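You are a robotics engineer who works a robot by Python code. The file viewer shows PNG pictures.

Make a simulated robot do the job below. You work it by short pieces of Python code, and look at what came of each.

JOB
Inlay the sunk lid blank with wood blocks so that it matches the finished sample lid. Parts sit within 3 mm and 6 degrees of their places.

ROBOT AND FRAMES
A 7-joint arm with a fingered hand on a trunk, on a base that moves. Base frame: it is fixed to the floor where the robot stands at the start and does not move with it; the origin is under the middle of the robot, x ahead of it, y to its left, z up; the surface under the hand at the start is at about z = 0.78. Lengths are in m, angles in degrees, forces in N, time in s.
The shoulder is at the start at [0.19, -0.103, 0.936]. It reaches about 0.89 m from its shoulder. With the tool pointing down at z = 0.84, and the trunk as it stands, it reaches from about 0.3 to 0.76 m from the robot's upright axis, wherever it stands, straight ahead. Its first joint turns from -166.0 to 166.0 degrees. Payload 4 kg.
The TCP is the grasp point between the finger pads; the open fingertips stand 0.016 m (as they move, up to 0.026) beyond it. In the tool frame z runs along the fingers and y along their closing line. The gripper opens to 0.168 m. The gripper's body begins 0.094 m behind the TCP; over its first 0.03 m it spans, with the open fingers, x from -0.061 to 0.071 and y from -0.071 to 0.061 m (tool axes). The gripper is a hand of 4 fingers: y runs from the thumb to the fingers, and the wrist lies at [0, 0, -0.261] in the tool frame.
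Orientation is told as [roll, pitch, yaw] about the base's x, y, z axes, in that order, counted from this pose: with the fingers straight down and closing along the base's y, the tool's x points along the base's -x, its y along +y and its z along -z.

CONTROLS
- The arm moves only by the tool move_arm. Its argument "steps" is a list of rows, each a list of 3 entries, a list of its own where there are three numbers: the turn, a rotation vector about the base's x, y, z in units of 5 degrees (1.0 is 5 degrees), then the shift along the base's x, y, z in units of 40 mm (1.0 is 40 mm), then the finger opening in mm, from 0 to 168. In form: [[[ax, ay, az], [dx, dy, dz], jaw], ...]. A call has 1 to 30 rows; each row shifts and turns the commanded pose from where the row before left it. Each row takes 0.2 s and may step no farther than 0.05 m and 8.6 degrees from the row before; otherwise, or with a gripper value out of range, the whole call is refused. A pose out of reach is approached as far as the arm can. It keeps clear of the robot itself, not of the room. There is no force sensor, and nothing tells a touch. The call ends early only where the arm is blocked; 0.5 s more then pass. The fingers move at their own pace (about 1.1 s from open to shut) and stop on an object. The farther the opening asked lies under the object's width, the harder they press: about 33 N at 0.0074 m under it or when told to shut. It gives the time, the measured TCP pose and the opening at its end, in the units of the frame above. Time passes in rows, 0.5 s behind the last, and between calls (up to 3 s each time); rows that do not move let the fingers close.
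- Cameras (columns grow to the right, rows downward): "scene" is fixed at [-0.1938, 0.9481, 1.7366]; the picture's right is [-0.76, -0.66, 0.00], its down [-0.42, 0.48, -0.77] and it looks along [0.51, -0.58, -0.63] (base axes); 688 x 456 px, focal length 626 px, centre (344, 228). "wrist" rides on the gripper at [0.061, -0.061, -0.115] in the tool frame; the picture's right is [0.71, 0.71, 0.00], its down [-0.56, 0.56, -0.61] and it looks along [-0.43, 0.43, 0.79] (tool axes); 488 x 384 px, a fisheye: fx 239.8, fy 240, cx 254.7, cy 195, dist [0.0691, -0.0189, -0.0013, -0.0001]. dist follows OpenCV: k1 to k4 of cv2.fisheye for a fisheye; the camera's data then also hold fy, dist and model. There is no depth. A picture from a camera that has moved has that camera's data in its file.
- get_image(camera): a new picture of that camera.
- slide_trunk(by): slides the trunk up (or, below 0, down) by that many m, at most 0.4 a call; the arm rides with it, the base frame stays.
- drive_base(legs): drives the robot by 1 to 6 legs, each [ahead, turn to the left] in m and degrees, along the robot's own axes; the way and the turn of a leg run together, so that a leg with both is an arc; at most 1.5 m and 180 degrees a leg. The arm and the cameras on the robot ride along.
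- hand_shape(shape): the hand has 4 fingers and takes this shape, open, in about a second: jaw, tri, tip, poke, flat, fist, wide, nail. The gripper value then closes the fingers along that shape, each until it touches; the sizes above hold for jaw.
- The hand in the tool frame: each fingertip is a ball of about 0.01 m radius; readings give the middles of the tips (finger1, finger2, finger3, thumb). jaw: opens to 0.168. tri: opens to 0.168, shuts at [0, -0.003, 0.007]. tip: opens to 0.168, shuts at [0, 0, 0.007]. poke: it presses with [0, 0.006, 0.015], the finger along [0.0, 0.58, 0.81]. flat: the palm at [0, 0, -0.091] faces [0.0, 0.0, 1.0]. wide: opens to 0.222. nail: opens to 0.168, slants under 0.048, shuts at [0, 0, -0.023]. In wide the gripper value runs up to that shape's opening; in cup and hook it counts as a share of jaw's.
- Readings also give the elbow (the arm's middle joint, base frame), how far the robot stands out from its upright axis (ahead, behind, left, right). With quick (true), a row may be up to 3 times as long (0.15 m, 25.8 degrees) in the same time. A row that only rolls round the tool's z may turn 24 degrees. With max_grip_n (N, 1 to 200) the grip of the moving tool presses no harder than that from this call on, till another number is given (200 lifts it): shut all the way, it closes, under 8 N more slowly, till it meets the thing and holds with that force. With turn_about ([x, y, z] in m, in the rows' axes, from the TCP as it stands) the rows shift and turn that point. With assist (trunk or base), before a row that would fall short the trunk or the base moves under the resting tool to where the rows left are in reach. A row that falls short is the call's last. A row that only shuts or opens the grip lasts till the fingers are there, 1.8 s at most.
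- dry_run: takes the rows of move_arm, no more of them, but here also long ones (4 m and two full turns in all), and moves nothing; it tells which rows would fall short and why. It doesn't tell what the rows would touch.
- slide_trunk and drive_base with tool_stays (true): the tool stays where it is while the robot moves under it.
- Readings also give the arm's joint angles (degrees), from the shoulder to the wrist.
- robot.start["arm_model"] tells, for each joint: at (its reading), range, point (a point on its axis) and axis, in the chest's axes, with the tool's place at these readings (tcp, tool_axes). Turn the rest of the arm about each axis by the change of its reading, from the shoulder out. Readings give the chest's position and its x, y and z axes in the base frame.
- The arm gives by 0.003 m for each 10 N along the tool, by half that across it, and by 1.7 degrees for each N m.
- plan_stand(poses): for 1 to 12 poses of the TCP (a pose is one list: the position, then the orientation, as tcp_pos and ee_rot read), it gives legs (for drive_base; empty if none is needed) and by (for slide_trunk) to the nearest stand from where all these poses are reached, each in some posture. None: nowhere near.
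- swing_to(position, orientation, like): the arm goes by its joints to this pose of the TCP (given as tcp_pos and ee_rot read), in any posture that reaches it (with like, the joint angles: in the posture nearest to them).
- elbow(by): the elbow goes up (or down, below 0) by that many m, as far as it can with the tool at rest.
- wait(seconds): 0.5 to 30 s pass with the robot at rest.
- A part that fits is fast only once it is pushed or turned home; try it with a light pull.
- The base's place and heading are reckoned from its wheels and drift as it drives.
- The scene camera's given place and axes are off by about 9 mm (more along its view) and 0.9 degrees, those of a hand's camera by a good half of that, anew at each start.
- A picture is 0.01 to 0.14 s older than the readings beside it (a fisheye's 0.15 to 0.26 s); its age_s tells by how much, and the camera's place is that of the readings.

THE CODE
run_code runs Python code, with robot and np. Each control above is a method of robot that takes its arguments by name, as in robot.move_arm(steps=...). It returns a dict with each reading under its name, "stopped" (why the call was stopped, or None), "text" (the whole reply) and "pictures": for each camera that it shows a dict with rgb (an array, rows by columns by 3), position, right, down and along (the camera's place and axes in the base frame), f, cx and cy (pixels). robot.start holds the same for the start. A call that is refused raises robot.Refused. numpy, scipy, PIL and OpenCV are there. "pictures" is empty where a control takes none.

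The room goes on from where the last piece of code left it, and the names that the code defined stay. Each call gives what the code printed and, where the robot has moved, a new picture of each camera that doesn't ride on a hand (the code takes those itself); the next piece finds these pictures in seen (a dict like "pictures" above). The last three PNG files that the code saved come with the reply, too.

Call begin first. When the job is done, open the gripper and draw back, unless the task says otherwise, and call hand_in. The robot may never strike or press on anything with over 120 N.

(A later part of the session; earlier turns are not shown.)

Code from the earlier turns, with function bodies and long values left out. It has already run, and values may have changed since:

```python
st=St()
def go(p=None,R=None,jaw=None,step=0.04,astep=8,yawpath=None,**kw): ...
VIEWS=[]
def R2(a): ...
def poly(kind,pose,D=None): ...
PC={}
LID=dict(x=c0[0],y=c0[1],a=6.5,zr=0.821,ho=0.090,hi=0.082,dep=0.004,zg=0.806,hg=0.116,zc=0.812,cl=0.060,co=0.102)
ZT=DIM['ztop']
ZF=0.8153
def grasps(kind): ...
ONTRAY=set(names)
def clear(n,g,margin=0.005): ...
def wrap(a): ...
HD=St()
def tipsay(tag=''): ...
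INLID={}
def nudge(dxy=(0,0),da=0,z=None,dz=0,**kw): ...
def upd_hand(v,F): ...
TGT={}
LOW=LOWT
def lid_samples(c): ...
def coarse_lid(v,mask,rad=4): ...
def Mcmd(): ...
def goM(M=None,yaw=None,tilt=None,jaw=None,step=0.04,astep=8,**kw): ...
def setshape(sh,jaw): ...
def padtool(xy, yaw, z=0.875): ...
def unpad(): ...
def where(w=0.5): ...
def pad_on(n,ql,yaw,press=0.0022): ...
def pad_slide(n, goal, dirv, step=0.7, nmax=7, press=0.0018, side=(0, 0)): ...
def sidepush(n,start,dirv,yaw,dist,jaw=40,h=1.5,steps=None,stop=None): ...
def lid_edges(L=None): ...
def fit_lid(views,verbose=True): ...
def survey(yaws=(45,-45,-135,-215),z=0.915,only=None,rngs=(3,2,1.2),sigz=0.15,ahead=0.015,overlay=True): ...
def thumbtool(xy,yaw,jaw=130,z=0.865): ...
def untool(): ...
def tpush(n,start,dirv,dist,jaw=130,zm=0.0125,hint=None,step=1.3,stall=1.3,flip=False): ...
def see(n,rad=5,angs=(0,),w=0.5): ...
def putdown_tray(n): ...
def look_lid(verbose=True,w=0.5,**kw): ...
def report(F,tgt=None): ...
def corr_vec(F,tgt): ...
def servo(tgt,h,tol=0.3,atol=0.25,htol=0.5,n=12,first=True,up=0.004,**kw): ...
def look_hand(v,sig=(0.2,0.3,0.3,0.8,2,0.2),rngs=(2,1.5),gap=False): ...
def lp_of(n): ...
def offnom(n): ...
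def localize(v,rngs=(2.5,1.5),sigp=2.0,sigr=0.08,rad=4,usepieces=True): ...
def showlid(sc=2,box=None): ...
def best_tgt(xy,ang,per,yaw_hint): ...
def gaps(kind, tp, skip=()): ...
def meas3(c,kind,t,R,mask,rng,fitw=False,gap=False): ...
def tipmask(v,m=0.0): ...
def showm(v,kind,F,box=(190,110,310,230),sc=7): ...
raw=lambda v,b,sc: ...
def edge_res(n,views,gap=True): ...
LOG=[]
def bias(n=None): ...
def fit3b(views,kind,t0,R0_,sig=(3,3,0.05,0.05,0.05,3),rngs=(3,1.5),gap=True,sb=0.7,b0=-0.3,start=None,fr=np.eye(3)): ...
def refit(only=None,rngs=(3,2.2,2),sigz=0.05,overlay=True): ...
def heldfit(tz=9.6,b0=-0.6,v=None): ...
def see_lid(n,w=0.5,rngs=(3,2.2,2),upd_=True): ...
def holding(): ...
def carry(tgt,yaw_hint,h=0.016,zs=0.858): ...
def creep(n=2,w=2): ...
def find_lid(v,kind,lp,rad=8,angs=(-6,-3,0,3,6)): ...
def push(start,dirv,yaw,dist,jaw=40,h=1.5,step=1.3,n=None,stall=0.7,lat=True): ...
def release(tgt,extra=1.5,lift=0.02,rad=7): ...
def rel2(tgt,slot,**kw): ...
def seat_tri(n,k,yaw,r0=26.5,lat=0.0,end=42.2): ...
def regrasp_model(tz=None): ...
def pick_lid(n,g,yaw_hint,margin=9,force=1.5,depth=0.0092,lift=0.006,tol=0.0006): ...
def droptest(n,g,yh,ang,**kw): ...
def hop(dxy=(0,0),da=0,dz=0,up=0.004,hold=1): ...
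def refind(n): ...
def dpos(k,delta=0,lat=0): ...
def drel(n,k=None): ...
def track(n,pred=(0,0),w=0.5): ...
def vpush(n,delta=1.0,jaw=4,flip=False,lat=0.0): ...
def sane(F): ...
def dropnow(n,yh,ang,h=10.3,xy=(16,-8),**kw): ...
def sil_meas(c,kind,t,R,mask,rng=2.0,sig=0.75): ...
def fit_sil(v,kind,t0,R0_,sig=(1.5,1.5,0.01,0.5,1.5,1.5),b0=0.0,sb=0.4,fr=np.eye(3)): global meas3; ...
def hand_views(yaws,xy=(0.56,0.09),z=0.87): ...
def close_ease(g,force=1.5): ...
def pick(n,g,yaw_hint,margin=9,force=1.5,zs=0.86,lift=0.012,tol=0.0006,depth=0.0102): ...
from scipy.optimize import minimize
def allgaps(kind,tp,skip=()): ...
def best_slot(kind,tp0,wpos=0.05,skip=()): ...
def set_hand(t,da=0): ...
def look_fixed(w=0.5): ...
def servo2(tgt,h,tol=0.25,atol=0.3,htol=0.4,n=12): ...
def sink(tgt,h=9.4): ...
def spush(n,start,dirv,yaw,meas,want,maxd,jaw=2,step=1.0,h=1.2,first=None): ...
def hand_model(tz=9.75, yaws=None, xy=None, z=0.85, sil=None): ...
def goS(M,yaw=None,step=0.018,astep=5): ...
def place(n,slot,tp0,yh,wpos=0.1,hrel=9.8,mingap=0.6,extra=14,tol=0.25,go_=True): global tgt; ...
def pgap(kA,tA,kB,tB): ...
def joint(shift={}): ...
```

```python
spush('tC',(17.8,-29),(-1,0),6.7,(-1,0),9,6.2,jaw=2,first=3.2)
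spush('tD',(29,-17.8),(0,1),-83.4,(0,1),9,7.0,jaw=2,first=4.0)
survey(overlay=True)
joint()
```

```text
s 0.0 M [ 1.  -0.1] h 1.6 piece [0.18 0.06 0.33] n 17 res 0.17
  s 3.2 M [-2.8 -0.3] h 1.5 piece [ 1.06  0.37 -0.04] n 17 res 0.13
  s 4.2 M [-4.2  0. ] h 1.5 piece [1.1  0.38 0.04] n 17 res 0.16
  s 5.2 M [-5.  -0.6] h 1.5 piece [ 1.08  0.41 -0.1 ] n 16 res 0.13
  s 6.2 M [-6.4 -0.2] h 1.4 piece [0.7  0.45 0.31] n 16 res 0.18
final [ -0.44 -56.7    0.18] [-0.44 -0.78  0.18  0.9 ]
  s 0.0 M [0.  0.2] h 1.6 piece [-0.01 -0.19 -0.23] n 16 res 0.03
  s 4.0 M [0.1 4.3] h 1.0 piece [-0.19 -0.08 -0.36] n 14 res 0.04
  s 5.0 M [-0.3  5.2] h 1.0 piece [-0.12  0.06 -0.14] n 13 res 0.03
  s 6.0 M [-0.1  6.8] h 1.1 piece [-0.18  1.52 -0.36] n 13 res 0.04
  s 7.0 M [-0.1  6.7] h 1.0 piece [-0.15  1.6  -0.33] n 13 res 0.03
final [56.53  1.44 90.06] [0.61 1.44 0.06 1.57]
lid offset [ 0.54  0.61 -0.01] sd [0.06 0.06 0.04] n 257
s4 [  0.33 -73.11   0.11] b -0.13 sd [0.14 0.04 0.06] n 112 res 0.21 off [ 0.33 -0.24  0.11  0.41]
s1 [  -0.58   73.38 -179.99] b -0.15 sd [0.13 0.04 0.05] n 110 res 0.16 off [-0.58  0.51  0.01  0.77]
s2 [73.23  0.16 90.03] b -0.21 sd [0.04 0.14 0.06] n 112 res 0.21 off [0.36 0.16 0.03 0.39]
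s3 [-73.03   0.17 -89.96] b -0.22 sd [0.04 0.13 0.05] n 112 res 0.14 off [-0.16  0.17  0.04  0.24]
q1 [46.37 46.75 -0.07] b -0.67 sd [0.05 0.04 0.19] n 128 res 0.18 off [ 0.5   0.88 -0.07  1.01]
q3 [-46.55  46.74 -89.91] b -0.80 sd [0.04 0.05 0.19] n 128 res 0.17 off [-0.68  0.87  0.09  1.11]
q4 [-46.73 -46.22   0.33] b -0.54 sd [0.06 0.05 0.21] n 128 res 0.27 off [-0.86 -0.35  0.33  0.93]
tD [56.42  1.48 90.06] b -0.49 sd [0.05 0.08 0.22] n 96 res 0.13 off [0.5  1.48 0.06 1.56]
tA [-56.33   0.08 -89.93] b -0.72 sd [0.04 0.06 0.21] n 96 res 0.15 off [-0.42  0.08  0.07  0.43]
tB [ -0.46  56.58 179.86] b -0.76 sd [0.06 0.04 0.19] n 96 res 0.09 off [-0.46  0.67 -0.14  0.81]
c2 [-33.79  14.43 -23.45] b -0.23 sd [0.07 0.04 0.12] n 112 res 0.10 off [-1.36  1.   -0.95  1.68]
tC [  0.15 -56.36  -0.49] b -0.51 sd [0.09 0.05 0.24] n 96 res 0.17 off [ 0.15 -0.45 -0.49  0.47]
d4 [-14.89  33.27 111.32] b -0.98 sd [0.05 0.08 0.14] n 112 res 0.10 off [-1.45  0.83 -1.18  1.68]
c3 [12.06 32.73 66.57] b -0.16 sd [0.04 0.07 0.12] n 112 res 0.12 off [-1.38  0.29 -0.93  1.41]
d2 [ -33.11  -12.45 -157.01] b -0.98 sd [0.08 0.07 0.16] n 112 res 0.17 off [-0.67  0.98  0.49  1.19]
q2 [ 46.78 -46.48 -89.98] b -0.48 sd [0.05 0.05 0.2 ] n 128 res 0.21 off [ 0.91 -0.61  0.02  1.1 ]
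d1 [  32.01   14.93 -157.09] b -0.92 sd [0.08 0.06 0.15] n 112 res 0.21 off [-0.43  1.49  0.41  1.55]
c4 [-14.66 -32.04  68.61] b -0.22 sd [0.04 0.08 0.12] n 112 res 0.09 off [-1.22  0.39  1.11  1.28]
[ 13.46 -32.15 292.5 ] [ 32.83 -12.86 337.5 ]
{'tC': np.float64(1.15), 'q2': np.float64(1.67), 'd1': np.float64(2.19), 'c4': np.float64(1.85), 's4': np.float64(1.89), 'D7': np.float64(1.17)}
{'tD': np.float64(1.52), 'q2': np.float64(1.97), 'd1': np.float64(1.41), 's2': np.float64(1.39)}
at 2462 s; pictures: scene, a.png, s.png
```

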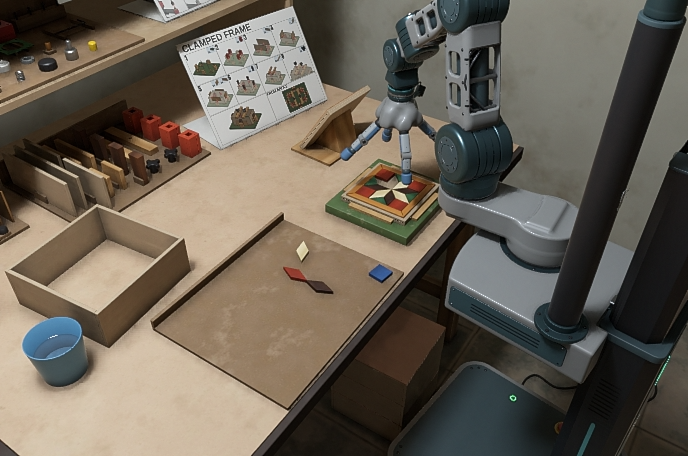

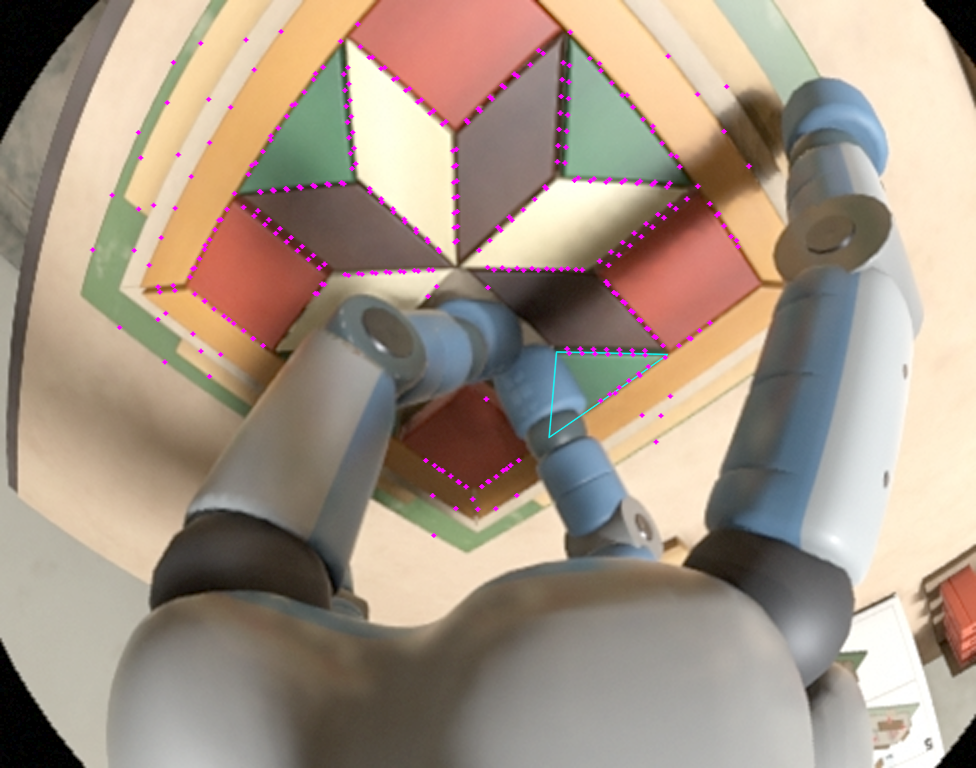

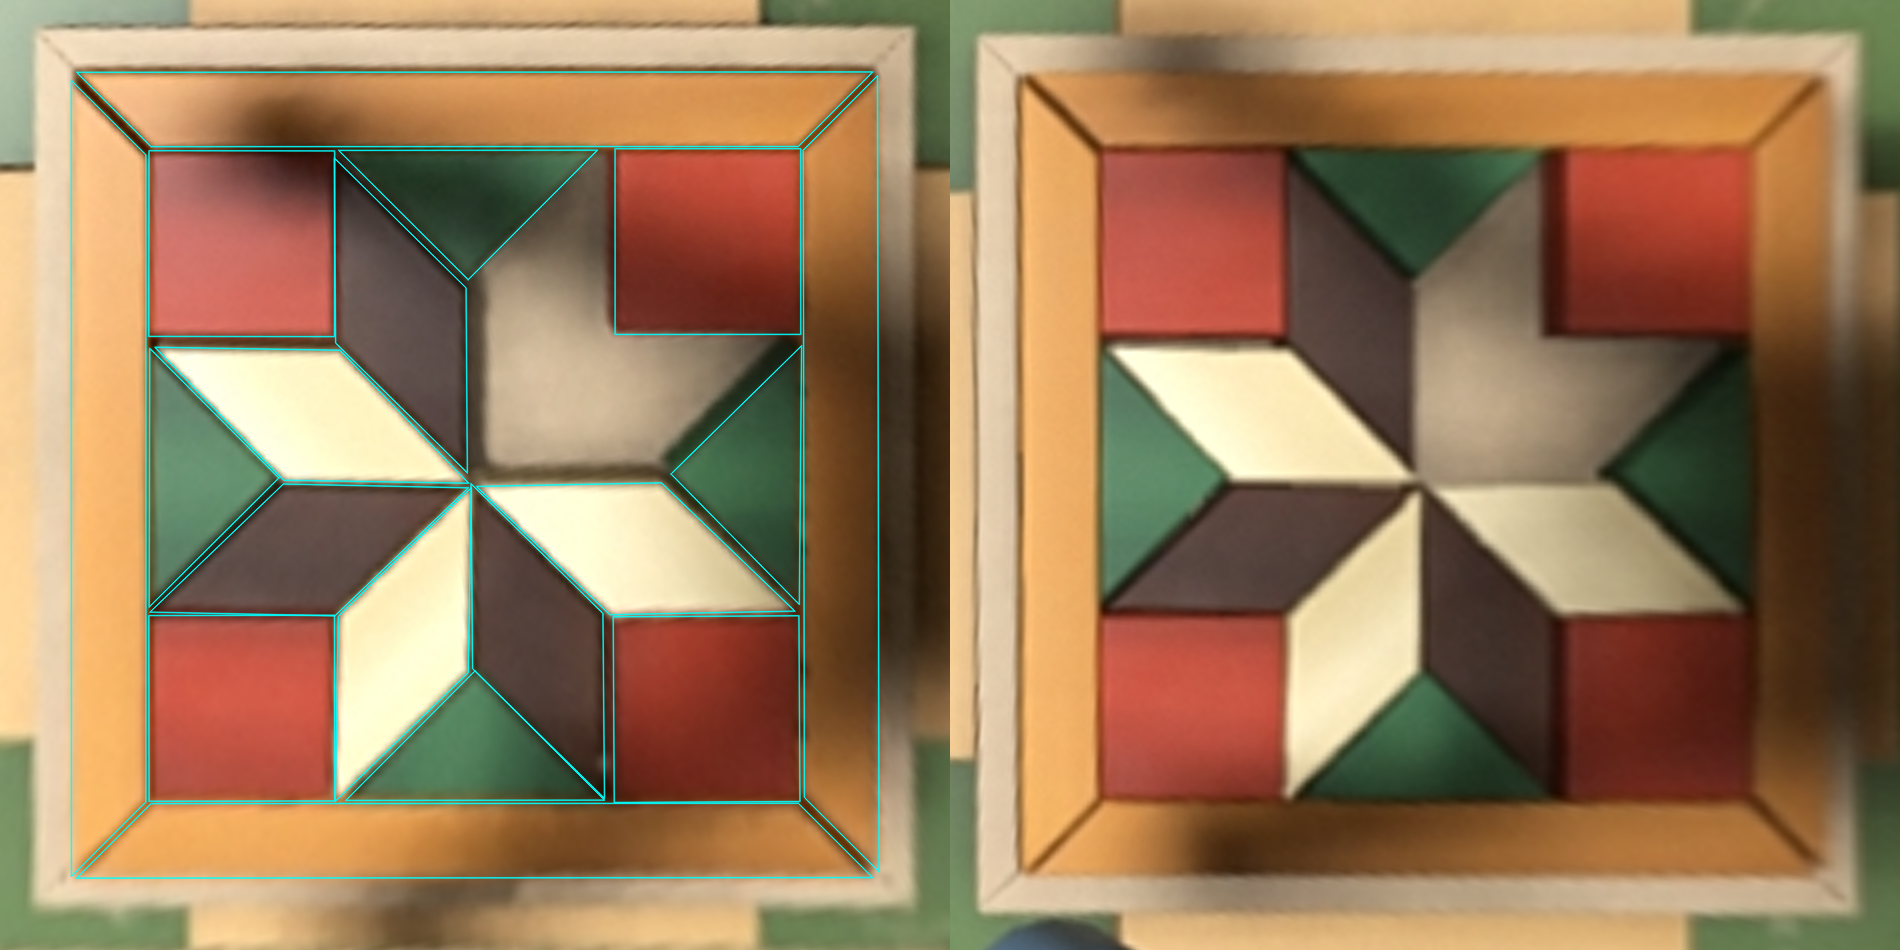

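```python
spush('tC',(17.8,-29),(-1,0),6.7,(-1,0),9,7.3,jaw=2,first=5.3)
survey(overlay=True)
joint()
```

```text
s 0.0 M [ 0.6 -0.6] h 1.8 piece [0.21 0.17 0.29] n 17 res 0.21
  s 5.3 M [-4.4 -0.2] h 1.6 piece [ 1.24  0.42 -0.02] n 17 res 0.10
  s 6.3 M [-5.2 -0.7] h 1.5 piece [1.24 0.45 0.13] n 16 res 0.09
  s 7.3 M [-6.7 -0.3] h 1.3 piece [0.81 0.45 0.45] n 16 res 0.15
final [ -0.17 -56.58   0.01] [-0.17 -0.66  0.01  0.68]
lid offset [ 0.46  0.61 -0.01] sd [0.06 0.06 0.04] n 265
s4 [  0.51 -73.07   0.07] b -0.13 sd [0.14 0.04 0.06] n 112 res 0.14 off [ 0.51 -0.2   0.07  0.55]
s1 [  -0.52   73.36 -179.99] b -0.15 sd [0.13 0.04 0.05] n 110 res 0.14 off [-0.52  0.49  0.01  0.72]
s2 [73.31  0.15 90.03] b -0.22 sd [0.04 0.14 0.06] n 112 res 0.19 off [0.44 0.15 0.03 0.47]
s3 [-73.01   0.17 -89.96] b -0.23 sd [0.04 0.13 0.05] n 112 res 0.20 off [-0.14  0.17  0.04  0.22]
q1 [46.44 46.78 -0.04] b -0.67 sd [0.05 0.04 0.18] n 128 res 0.13 off [ 0.57  0.91 -0.04  1.07]
q3 [-46.51  46.81 -89.95] b -0.74 sd [0.04 0.05 0.19] n 128 res 0.15 off [-0.64  0.94  0.05  1.14]
q4 [-46.72 -46.18   0.27] b -0.56 sd [0.05 0.05 0.21] n 128 res 0.24 off [-0.85 -0.31  0.27  0.91]
tD [56.54  1.41 90.04] b -0.53 sd [0.05 0.08 0.22] n 96 res 0.15 off [0.63 1.41 0.04 1.54]
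tA [-56.33   0.06 -89.99] b -0.69 sd [0.04 0.06 0.21] n 96 res 0.14 off [-0.42  0.06  0.01  0.42]
tB [ -0.4   56.63 179.82] b -0.70 sd [0.06 0.04 0.2 ] n 96 res 0.08 off [-0.4   0.72 -0.18  0.82]
c2 [-33.72  14.42 -23.35] b -0.26 sd [0.07 0.04 0.12] n 112 res 0.10 off [-1.29  0.99 -0.85  1.62]
tC [  0.28 -56.35  -0.32] b -0.55 sd [0.08 0.05 0.25] n 96 res 0.16 off [ 0.28 -0.44 -0.32  0.52]
d4 [-14.84  33.23 111.39] b -0.97 sd [0.05 0.08 0.13] n 112 res 0.09 off [-1.4   0.8  -1.11  1.61]
c3 [12.08 32.63 66.57] b -0.18 sd [0.04 0.07 0.12] n 112 res 0.11 off [-1.36  0.2  -0.93  1.37]
d2 [ -33.09  -12.48 -156.98] b -0.98 sd [0.09 0.07 0.16] n 112 res 0.19 off [-0.65  0.95  0.52  1.15]
q2 [ 46.85 -46.49 -90.05] b -0.48 sd [0.05 0.05 0.2 ] n 128 res 0.23 off [ 0.98 -0.62 -0.05  1.16]
d1 [  32.18   14.97 -157.15] b -0.91 sd [0.08 0.06 0.14] n 112 res 0.14 off [-0.25  1.53  0.35  1.55]
c4 [-14.61 -32.06  68.62] b -0.21 sd [0.04 0.08 0.12] n 112 res 0.10 off [-1.18  0.37  1.12  1.23]
[ 13.51 -32.11 292.49] [ 32.88 -12.82 337.49]
{'tC': np.float64(1.15), 'q2': np.float64(1.68), 'c4': np.float64(1.86), 's4': np.float64(1.9), 'D7': np.float64(1.18)}
{'tD': np.float64(1.5), 'q2': np.float64(2.0), 'd1': np.float64(1.43), 's2': np.float64(1.42), 'c2': np.float64(2.19)}
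at 2488 s; pictures: scene, a.png, s.png
```

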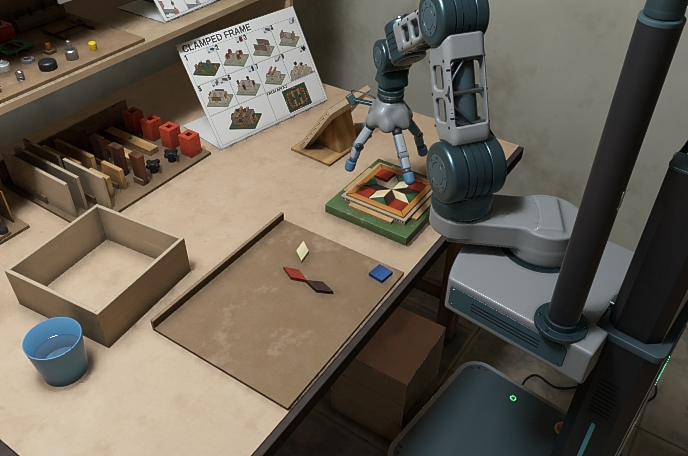

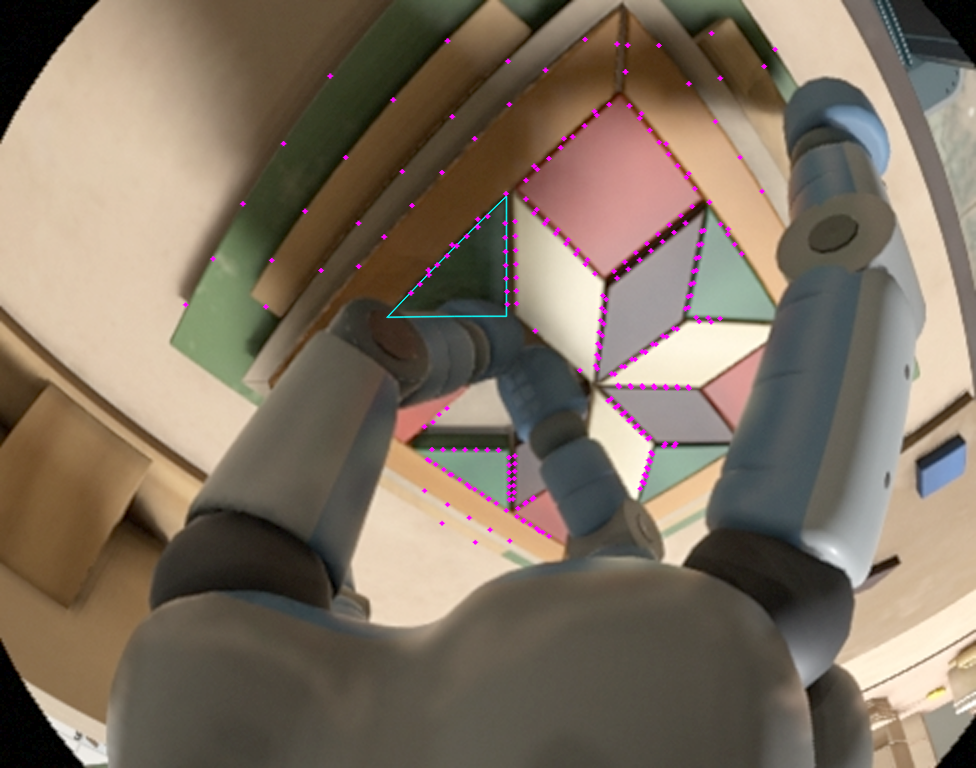

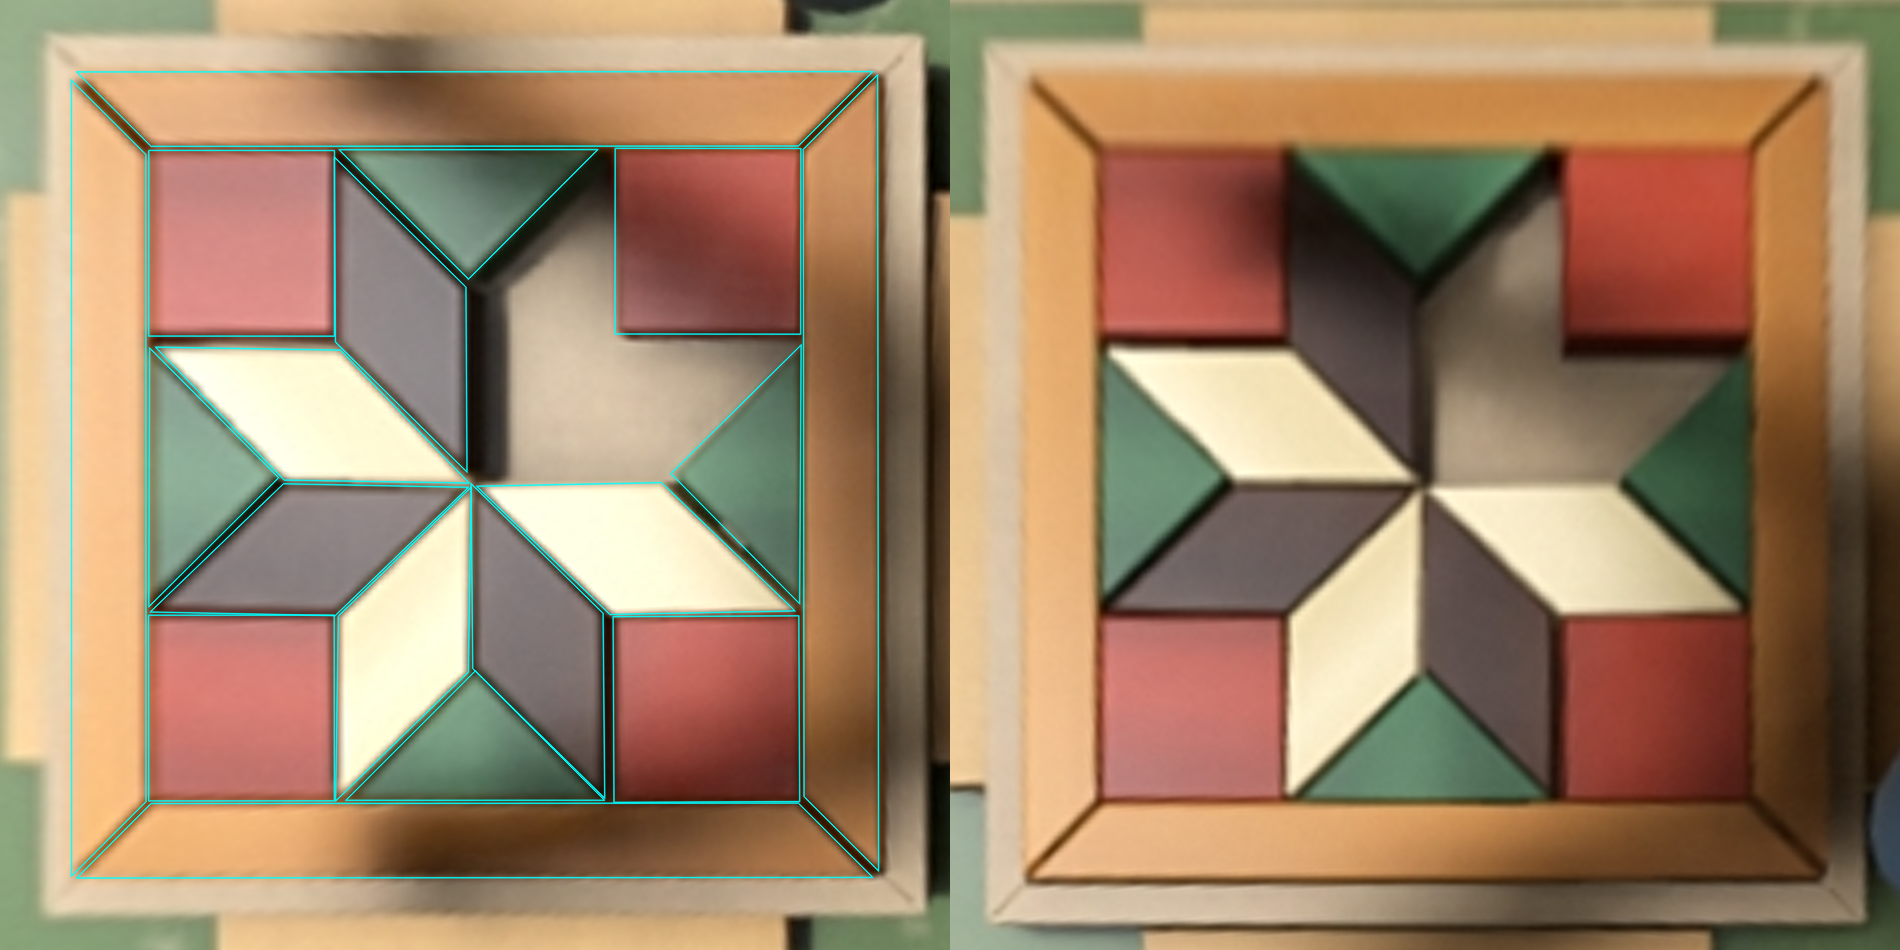

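```python
for L in LOG[-9:]:
    d=L['land']-L['held']; d[2]=wrap(d[2]*2)/2
    print(L['n'],TGT.get(L['n']),'yaw %.1f'%L['yaw'],'t',np.round(L['t']*1000,2),'held',np.round(L['held'],2),'land-held',np.round(d,2),'tool',np.round(R2(-(L['yaw']-LID['a']))@d[:2],2))
print(PC['c1'],PC['d3'],ONTRAY, st.yaw)
for g in grasps('di'): print(g[1],wrap(PC['c1'][1][2]+g[1]-90),clear('c1',g))
```

```text
c2 D3 yaw -38.4 t [-0.31  0.3   9.74] held [-27.11  11.26 -23.02] land-held [-0.24  0.01 -0.7 ] tool [-0.18 -0.16]
tC T0 yaw 4.4 t [ 0.41 -1.72 11.47] held [  0.78 -47.22   0.  ] land-held [0.09 3.3  0.4 ] tool [-0.04  3.3 ]
d4 D2 yaw -38.1 t [1.12 0.61 9.89] held [ 15.98  -6.56 113.97] land-held [-0.98 -0.83  5.8 ] tool [-0.11 -1.28]
d4 D2 yaw -38.3 t [ 0.8  -0.    9.74] held [-11.76  31.38 112.62] land-held [-0.22  0.8  -0.65] tool [-0.72  0.4 ]
c3 D1 yaw -128.2 t [ 1.4   0.96 10.15] held [13.43 30.06 67.72] land-held [ 0.73 -0.24  1.1 ] tool [-0.34  0.69]
d2 D4 yaw 5.5 t [ 0.81  0.37 10.05] held [ -30.38  -13.66 -159.19] land-held [-0.46 -0.11  2.9 ] tool [-0.45 -0.12]
q2 Q3 yaw 6.6 t [0.18 0.96 9.9 ] held [ 42.74 -42.48 -89.72] land-held [ 0.98 -0.8   1.23] tool [ 0.98 -0.8 ]
d1 D0 yaw 5.7 t [ 0.72 -0.06 10.  ] held [  31.86   13.06 -157.4 ] land-held [-1.16 -0.5   0.08] tool [-1.15 -0.52]
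c4 D5 yaw -128.1 t [0.01 0.14 9.75] held [-13.58 -32.85  67.1 ] land-held [-0.52  0.48 -0.11] tool [ 0.03 -0.71]
['di', array([  0.5676,   0.2049, 129.0594])] ['di', array([   0.4623,    0.2625, -169.0878])] {'xb', 'd3', 'c1', 'xr'} -208.32781329192574
67.5 106.55937084861557 ([(np.float64(49.6), 'xr'), (np.float64(56.3), 'xr')], [[0.603, 0.086], [0.532, 0.324]])
112.5 151.55937084861557 ([(np.float64(68.9), 'xr'), (np.float64(34.8), 'xr')], [[0.677, 0.146], [0.459, 0.264]])
247.5 -73.44062915138443 ([(np.float64(56.3), 'xr'), (np.float64(49.6), 'xr')], [[0.532, 0.324], [0.603, 0.086]])
292.5 -28.440629151384428 ([(np.float64(34.8), 'xr'), (np.float64(68.9), 'xr')], [[0.459, 0.264], [0.677, 0.146]])
at 2488 s; pictures: none, as the robot has not moved
```

```python
goM(Mcmd(),jaw=28)
ok=pick('c1',grasps('di')[2],-73,margin=1.5,zs=0.88,depth=0.011,lift=0.006,tol=0.0007)
```

```text
tray dx [-1.05 -0.55  0.91 -0.   -0.01  0.09] sd [0.28 0.17 0.42 0.05 0.05 0.2 ] n 22 res 0.14 | err [-0.55 -0.8 ] 0.45 depth -5.40 cmd -6.59
tray dx [-0.77  0.31  1.36 -0.01 -0.01 -0.06] sd [0.24 0.15 0.35 0.05 0.05 0.19] n 24 res 0.26 | err [-1.06  0.67] -0.11 depth 8.91 cmd 7.12
tray dx [-1.04  0.28  0.79 -0.   -0.01  0.31] sd [0.22 0.14 0.33 0.05 0.05 0.18] n 23 res 0.19 | err [-0.89  0.32] 0.26 depth 8.53 cmd 7.49
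tray dx [-1.2  -0.06  0.39  0.   -0.    0.7 ] sd [0.2  0.13 0.3  0.05 0.05 0.17] n 25 res 0.16 | err [-0.58 -0.24] 0.65 depth 8.08 cmd 7.49
tray dx [-0.83  0.31  1.14 -0.   -0.01  0.19] sd [0.22 0.14 0.33 0.05 0.05 0.2 ] n 25 res 0.29 | err [-0.12  0.38] -0.36 depth 8.87 cmd 7.63
w [22.7]
tray dx [-1.7   0.33  0.57 -0.   -0.01  0.08] sd [0.22 0.14 0.33 0.05 0.05 0.18] n 20 res 0.24 | err [-0.96  0.09] -0.47 depth 9.56 cmd 9.82
closed w 22.7 f2 [-0.4 20.4  6.3] th [  0.5 -20.3   6.9] side [117.9  -0.1  -8.1] z 0.8077 0.8049
in hand [ 0.38 -0.89  9.54]
lifted dx [-0.17  0.31 -0.06 -0.11  0.13  0.03] sd [0.11 0.11 0.24 0.74 0.75 0.14] n 21 res 0.11
lifted w 22.5 f2 [-0.4 20.4  6.3] th [  0.5 -20.3   6.9] side [117.9  -0.1  -8.1] z 0.8097 0.8106
OK
at 2509 s; pictures: scene, a.png
```

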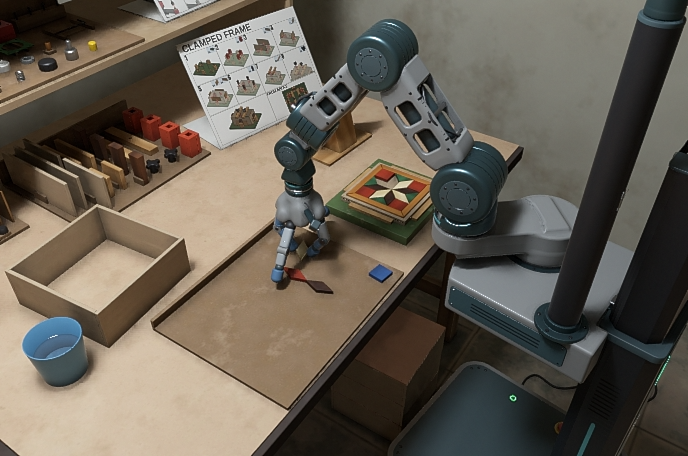

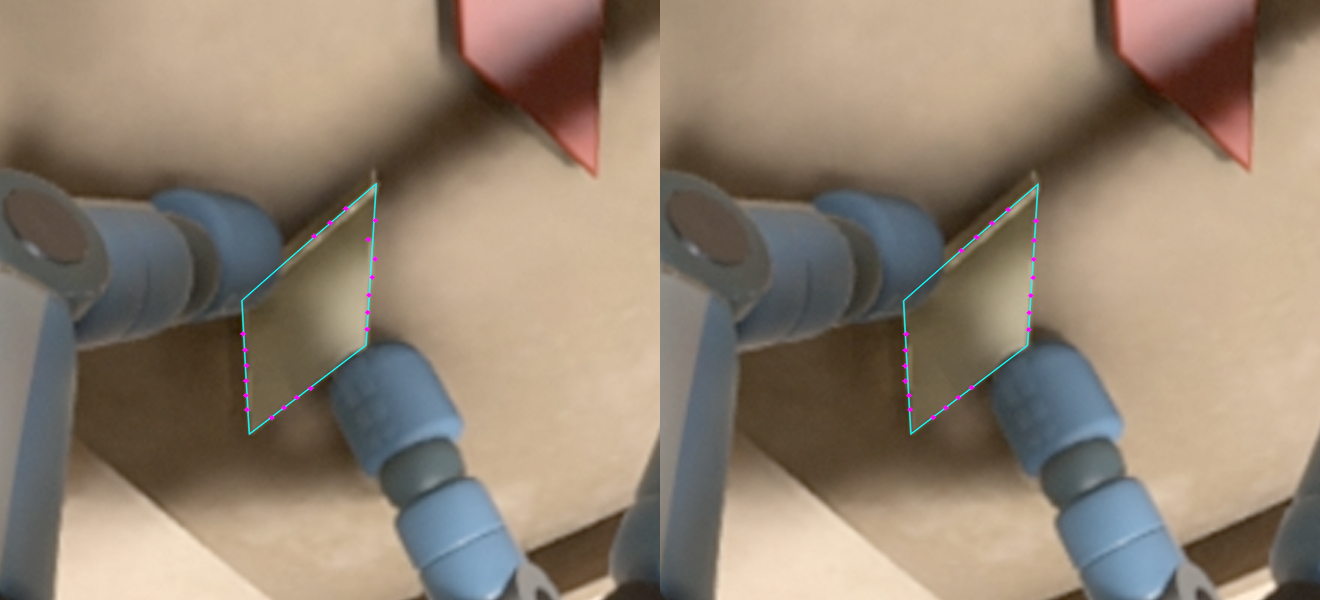

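```python
putdown_tray('c1')
ok=pick('c1',grasps('di')[2],-73,margin=1.5,zs=0.83,depth=0.0116,lift=0.006,tol=0.0007)
```

```text
c1 [565.1 204.  129.1] dx [-0.01 -0.73  0.53 -0.   -0.01 -0.16] sd [0.19 0.12 0.28 0.05 0.05 0.21] n 23 res 0.21
tray dx [ 0.34  0.22  1.37 -0.   -0.01  0.4 ] sd [0.27 0.17 0.4  0.05 0.05 0.21] n 23 res 0.29 | err [ 0.29 -0.47] 0.81 depth -6.17 cmd -7.31
tray dx [-1.05  0.1   1.09 -0.   -0.01 -0.06] sd [0.21 0.13 0.32 0.05 0.05 0.17] n 22 res 0.22 | err [-0.82  0.46] -0.26 depth 8.23 cmd 6.88
tray dx [-1.06  0.02  0.77 -0.   -0.    0.05] sd [0.21 0.14 0.32 0.05 0.05 0.17] n 22 res 0.15 | err [-0.34  0.2 ] -0.14 depth 8.19 cmd 7.20
w [25.8 25.8 25.8]
tray dx [-0.77  1.24  0.95 -0.   -0.01 -0.19] sd [0.21 0.13 0.33 0.05 0.05 0.17] n 21 res 0.18 | err [-0.53  0.85] -0.38 depth 10.34 cmd 10.06
closed w 25.8 f2 [ 0.4 22.6  5.6] th [  0.5 -21.7   6.2] side [119.2   0.2  -8.1] z 0.8069 0.8047
in hand [ 0.97 -0.27  8.75]
lifted dx [-0.23 -0.16 -0.22 -0.25  0.3  -0.07] sd [0.12 0.11 0.24 0.75 0.8  0.14] n 21 res 0.18
lifted w 21.6 f2 [ 0.8 21.7  6.6] th [ -0.2 -20.2   7.2] side [119.2   0.2  -8.1] z 0.8101 0.8105
CHECK
at 2526 s; pictures: scene, a.png
```

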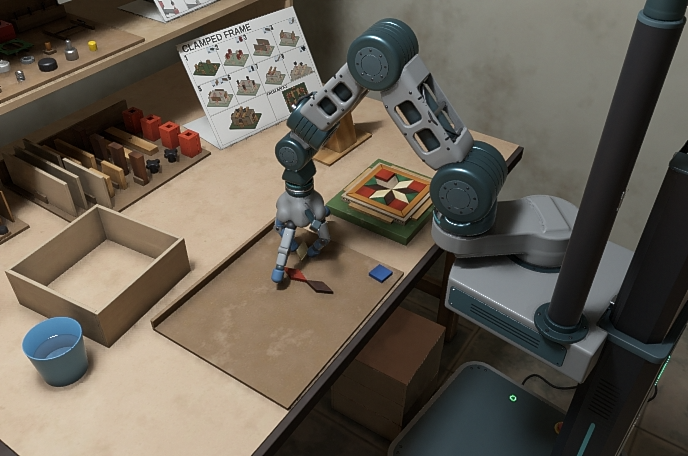

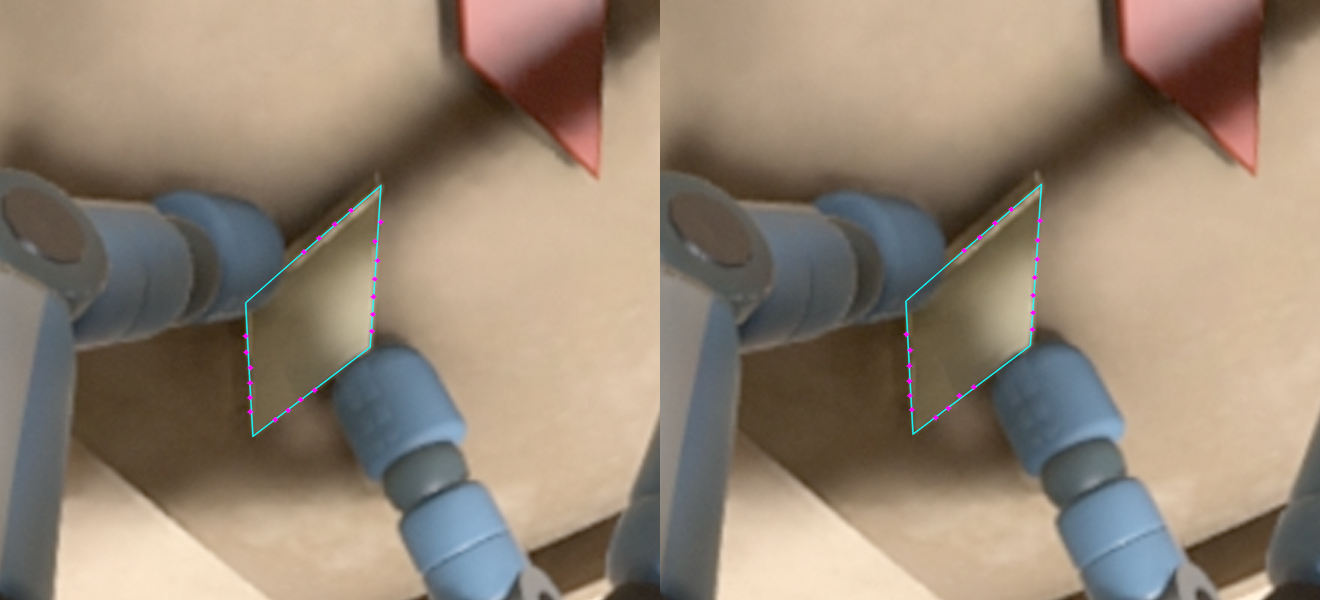

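```python
ONTRAY.discard('c1'); upd_hand(HD.v,HD.F)
go(jaw=0,max_grip_n=2.5); tipsay('firm')
for i in range(4):
    nudge(dz=0.002,step=0.002); tipsay('up')
hand_model(yaws=(-73,-38),xy=(0.53,0.19),z=0.835,tz=9.75); print(holding()); tipsay('end')
```

```text
firm w 20.6 f2 [-0.6 20.6  7. ] th [ -0.2 -20.2   7.2] side [116.9   0.6  -7.1] z 0.8101 0.8105
up w 20.5 f2 [-0.6 20.6  7. ] th [ -0.2 -20.2   7.2] side [116.9   0.6  -7.1] z 0.8108 0.8125
up w 20.5 f2 [-0.6 20.6  7. ] th [ -0.2 -20.2   7.2] side [117.8  -0.9  -7. ] z 0.8137 0.8145
up w 20.5 f2 [-0.6 20.6  7. ] th [ -0.2 -20.2   7.2] side [117.8  -0.9  -7. ] z 0.8161 0.8165
up w 20.5 f2 [-0.6 20.6  7. ] th [ -0.2 -20.2   7.2] side [117.8  -0.9  -7. ] z 0.8177 0.8185
  -73 edge [ 1.34 -0.65  9.75] [ 0.07 -0.72  0.62] b -0.45 res 0.22 n 21 sd [0.18 0.1  0.31]
  -73 gap [ 1.37 -0.45  9.74] [0.01 0.65 0.95] b -0.47 res 0.43 n 19 sd [0.3  0.25 0.39]
  -38 edge [ 0.69 -0.37  9.75] [-0.06  1.08  0.24] b -0.25 res 0.12 n 20 sd [0.13 0.08 0.26]
  -38 gap [ 1.28 -0.48  9.76] [-0.03  1.27  0.71] b -0.51 res 0.22 n 21 sd [0.16 0.09 0.3 ]
hand [ 1.05 -0.47  9.75  0.56]
True
end w 20.5 f2 [-0.6 20.6  7. ] th [ -0.2 -20.2   7.2] side [117.8  -0.9  -7. ] z 0.8411 0.8414
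at 2535 s; pictures: scene, b.png
```

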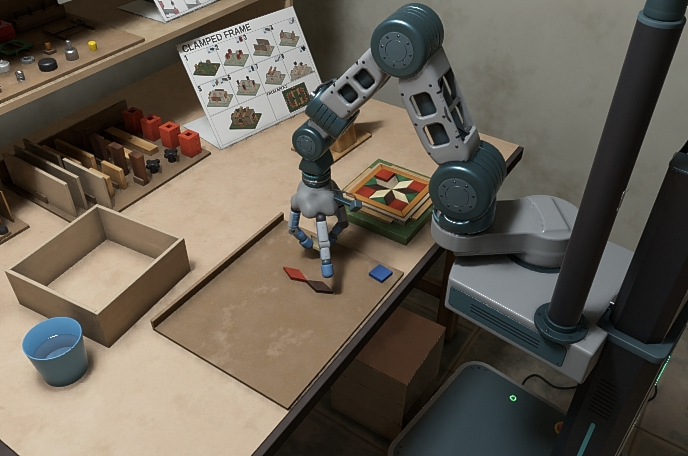

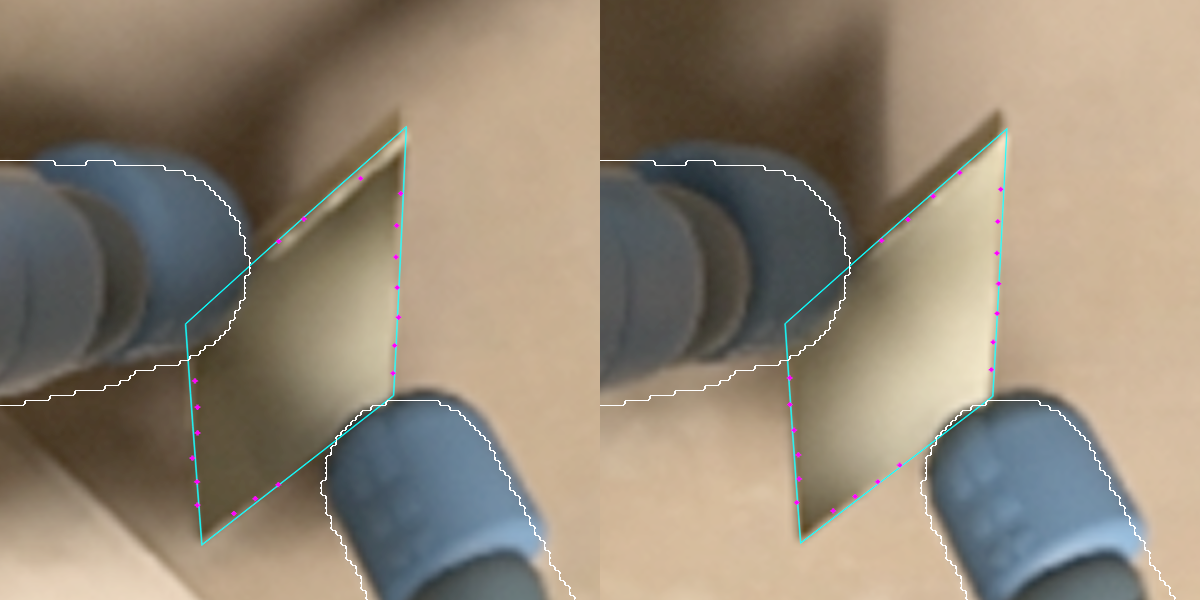

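```python
print(LOG[-1]['vh'].keys())
for L in LOG[-9:]:
    r=L['vh'].get('r',None)
    if r is not None:
        t=np.array(r['fingertips'])*1000; print(L['n'],'w %.1f'%(r['gripper_width']*1000),'sum %.1f'%(t[1,1]-t[3,1]),np.round(L['t']*1000,2))
```

```text
dict_keys(['position', 'right', 'down', 'along', 'f', 'cx', 'cy', 'fy', 'dist', 'model', 'age_s', 'rgb', 'tcp', 'rot', 'tag', 'tips', 'q', 'w', 'cmd', 'mask2', 'dv', 'Rm', 'marg', 'lob', 'dprev', 'allob', 'sd', 'lres'])
at 2535 s; pictures: none, as the robot has not moved
```

```python
for L in LOG[-12:]:
    v=L['vh']; t=np.array(v['tips'])*1000; print(L['n'],'w %.1f'%(v['w']*1000),'sum %.1f'%(t[1,1]-t[3,1]),np.round(L['t']*1000,2))
for v in VIEWS:
    if v['tag'] in('hv','lift') and 0.015<v['w']<0.03:
        t=np.array(v['tips'])*1000; print(v['tag'],'w %.1f'%(v['w']*1000),'sum %.1f'%(t[1,1]-t[3,1]),np.round(v['tcp'],3),end=' | ')
```

```text
c2 w 23.3 sum 41.2 [-0.81 -0.56 10.23]
c2 w 23.7 sum 42.2 [-0.37  0.55  9.9 ]
c2 w 23.5 sum 43.7 [-0.09 -0.18 10.12]
c2 w 24.3 sum 41.6 [-0.31  0.3   9.74]
tC w 20.9 sum 41.3 [ 0.41 -1.72 11.47]
d4 w 24.0 sum 41.7 [1.12 0.61 9.89]
d4 w 25.6 sum 42.7 [ 0.8  -0.    9.74]
c3 w 22.9 sum 41.4 [ 1.4   0.96 10.15]
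d2 w 23.6 sum 41.8 [ 0.81  0.37 10.05]
q2 w 35.6 sum 52.6 [0.18 0.96 9.9 ]
d1 w 24.6 sum 41.3 [ 0.72 -0.06 10.  ]
c4 w 22.2 sum 42.0 [0.01 0.14 9.75]
Traceback (most recent call last):
  File "code181", line 4, in <module>
    if v['tag'] in('hv','lift') and 0.015<v['w']<0.03:
                                          ~^^^^^
KeyError: 'w'
at 2535 s; pictures: none, as the robot has not moved
```

```python
goS([0.565,0.204,0.835],-73)
putdown_tray('c1')
ok=pick('c1',grasps('di')[2],-73,margin=1.5,zs=0.83,depth=0.0111,lift=0.006,tol=0.0006)
```

```text
c1 [563.7 203.4 129.4] dx [ 0.4  -1.75  0.49 -0.   -0.01 -0.05] sd [0.16 0.11 0.26 0.05 0.05 0.19] n 22 res 0.22
tray dx [-0.29  0.74  0.74  0.   -0.    0.09] sd [0.23 0.14 0.37 0.05 0.05 0.21] n 22 res 0.24 | err [-0.72  0.85] 0.45 depth -5.82 cmd -6.74
tray dx [-0.05 -0.44  0.98 -0.   -0.01 -0.23] sd [0.23 0.14 0.33 0.05 0.05 0.19] n 23 res 0.20 | err [ 0.19 -0.17] -0.28 depth 6.64 cmd 6.01
w [24.7]
tray dx [ 0.23  0.42  0.25 -0.   -0.   -0.35] sd [0.2  0.12 0.32 0.05 0.05 0.16] n 21 res 0.14 | err [-0.11  0.07] -0.39 depth 9.80 cmd 10.19
closed w 24.7 f2 [-0.4 21.9  6.4] th [ -0.1 -21.1   6.2] side [120.9  -0.1  -9.8] z 0.8067 0.8046
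in hand [ 0.09 -0.08  9.3 ]
lifted dx [-0.01 -0.29 -0.03  0.02 -0.83 -0.1 ] sd [0.12 0.11 0.23 0.74 0.79 0.16] n 21 res 0.15
lifted w 24.0 f2 [-0.4 21.9  6.4] th [ -0.3 -21.4   6.3] side [120.9  -0.1  -9.8] z 0.8093 0.8102
OK
at 2552 s; pictures: scene, a.png
```

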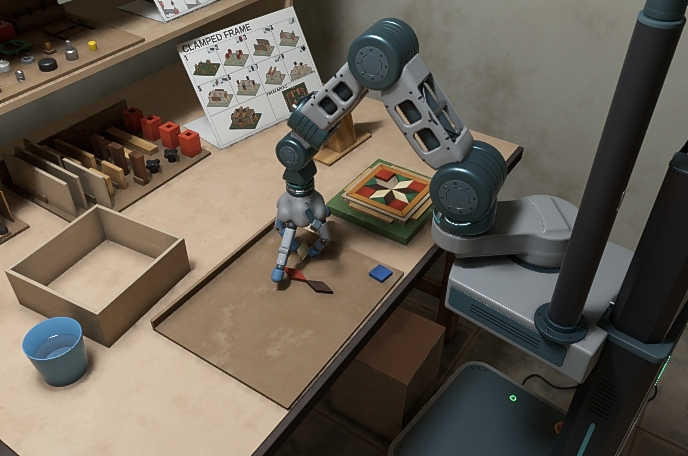

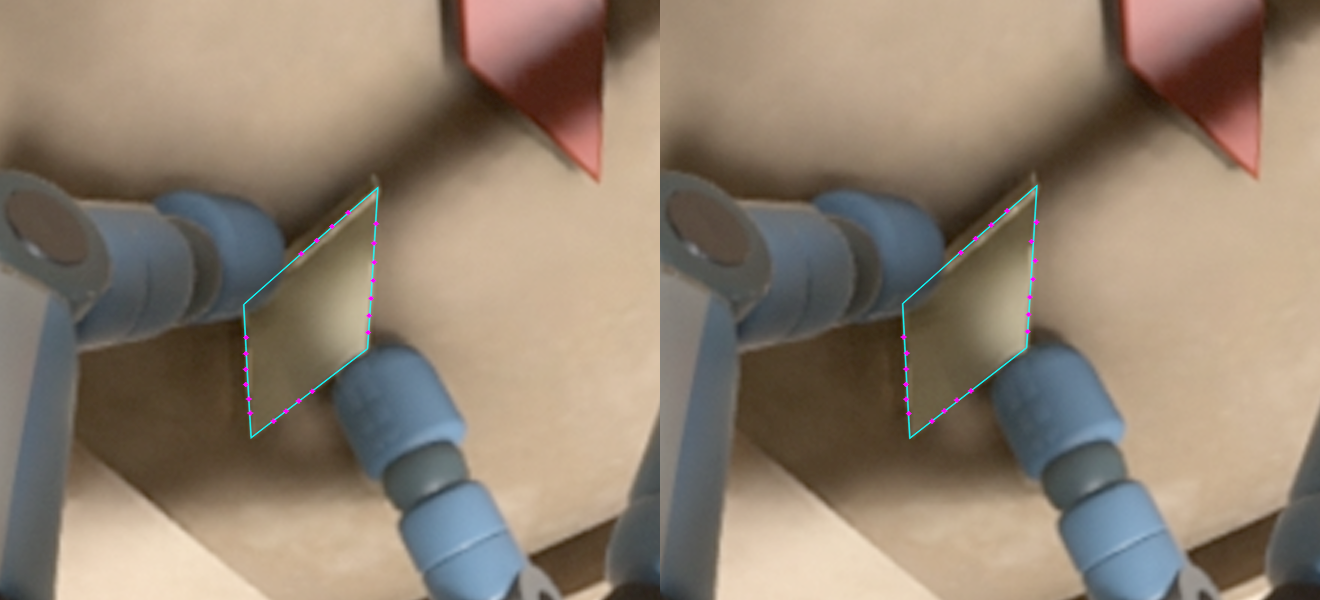

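```python
go(jaw=0,max_grip_n=2.5); tipsay('firm')
hand_model(yaws=(-73,-38),xy=(0.53,0.19),z=0.835,tz=9.75); print(holding()); tipsay('end')
```

```text
firm w 22.6 f2 [ 0.2 22.2  6.3] th [  0.  -20.    6.7] side [119.1   0.4  -7.7] z 0.8093 0.8102
  -73 edge [0.32 0.03 9.75] [ 0.06 -0.89  0.27] b -0.36 res 0.19 n 20 sd [0.18 0.11 0.3 ]
  -73 gap [ 0.46 -0.07  9.75] [ 0.04 -0.12  0.6 ] b -0.18 res 0.18 n 18 sd [0.23 0.16 0.34]
  -38 edge [-0.24  0.29  9.75] [-0.07  1.3   0.25] b -0.17 res 0.07 n 20 sd [0.12 0.07 0.25]
  -38 gap [0.38 0.15 9.75] [-0.03  1.26  0.57] b -0.44 res 0.19 n 20 sd [0.16 0.1  0.31]
hand [0.1  0.17 9.75 0.39]
True
end w 22.2 f2 [ 0.6 20.2  7.1] th [  0.  -20.    6.7] side [119.1   0.4  -7.7] z 0.8411 0.8414
at 2558 s; pictures: scene, b.png
```

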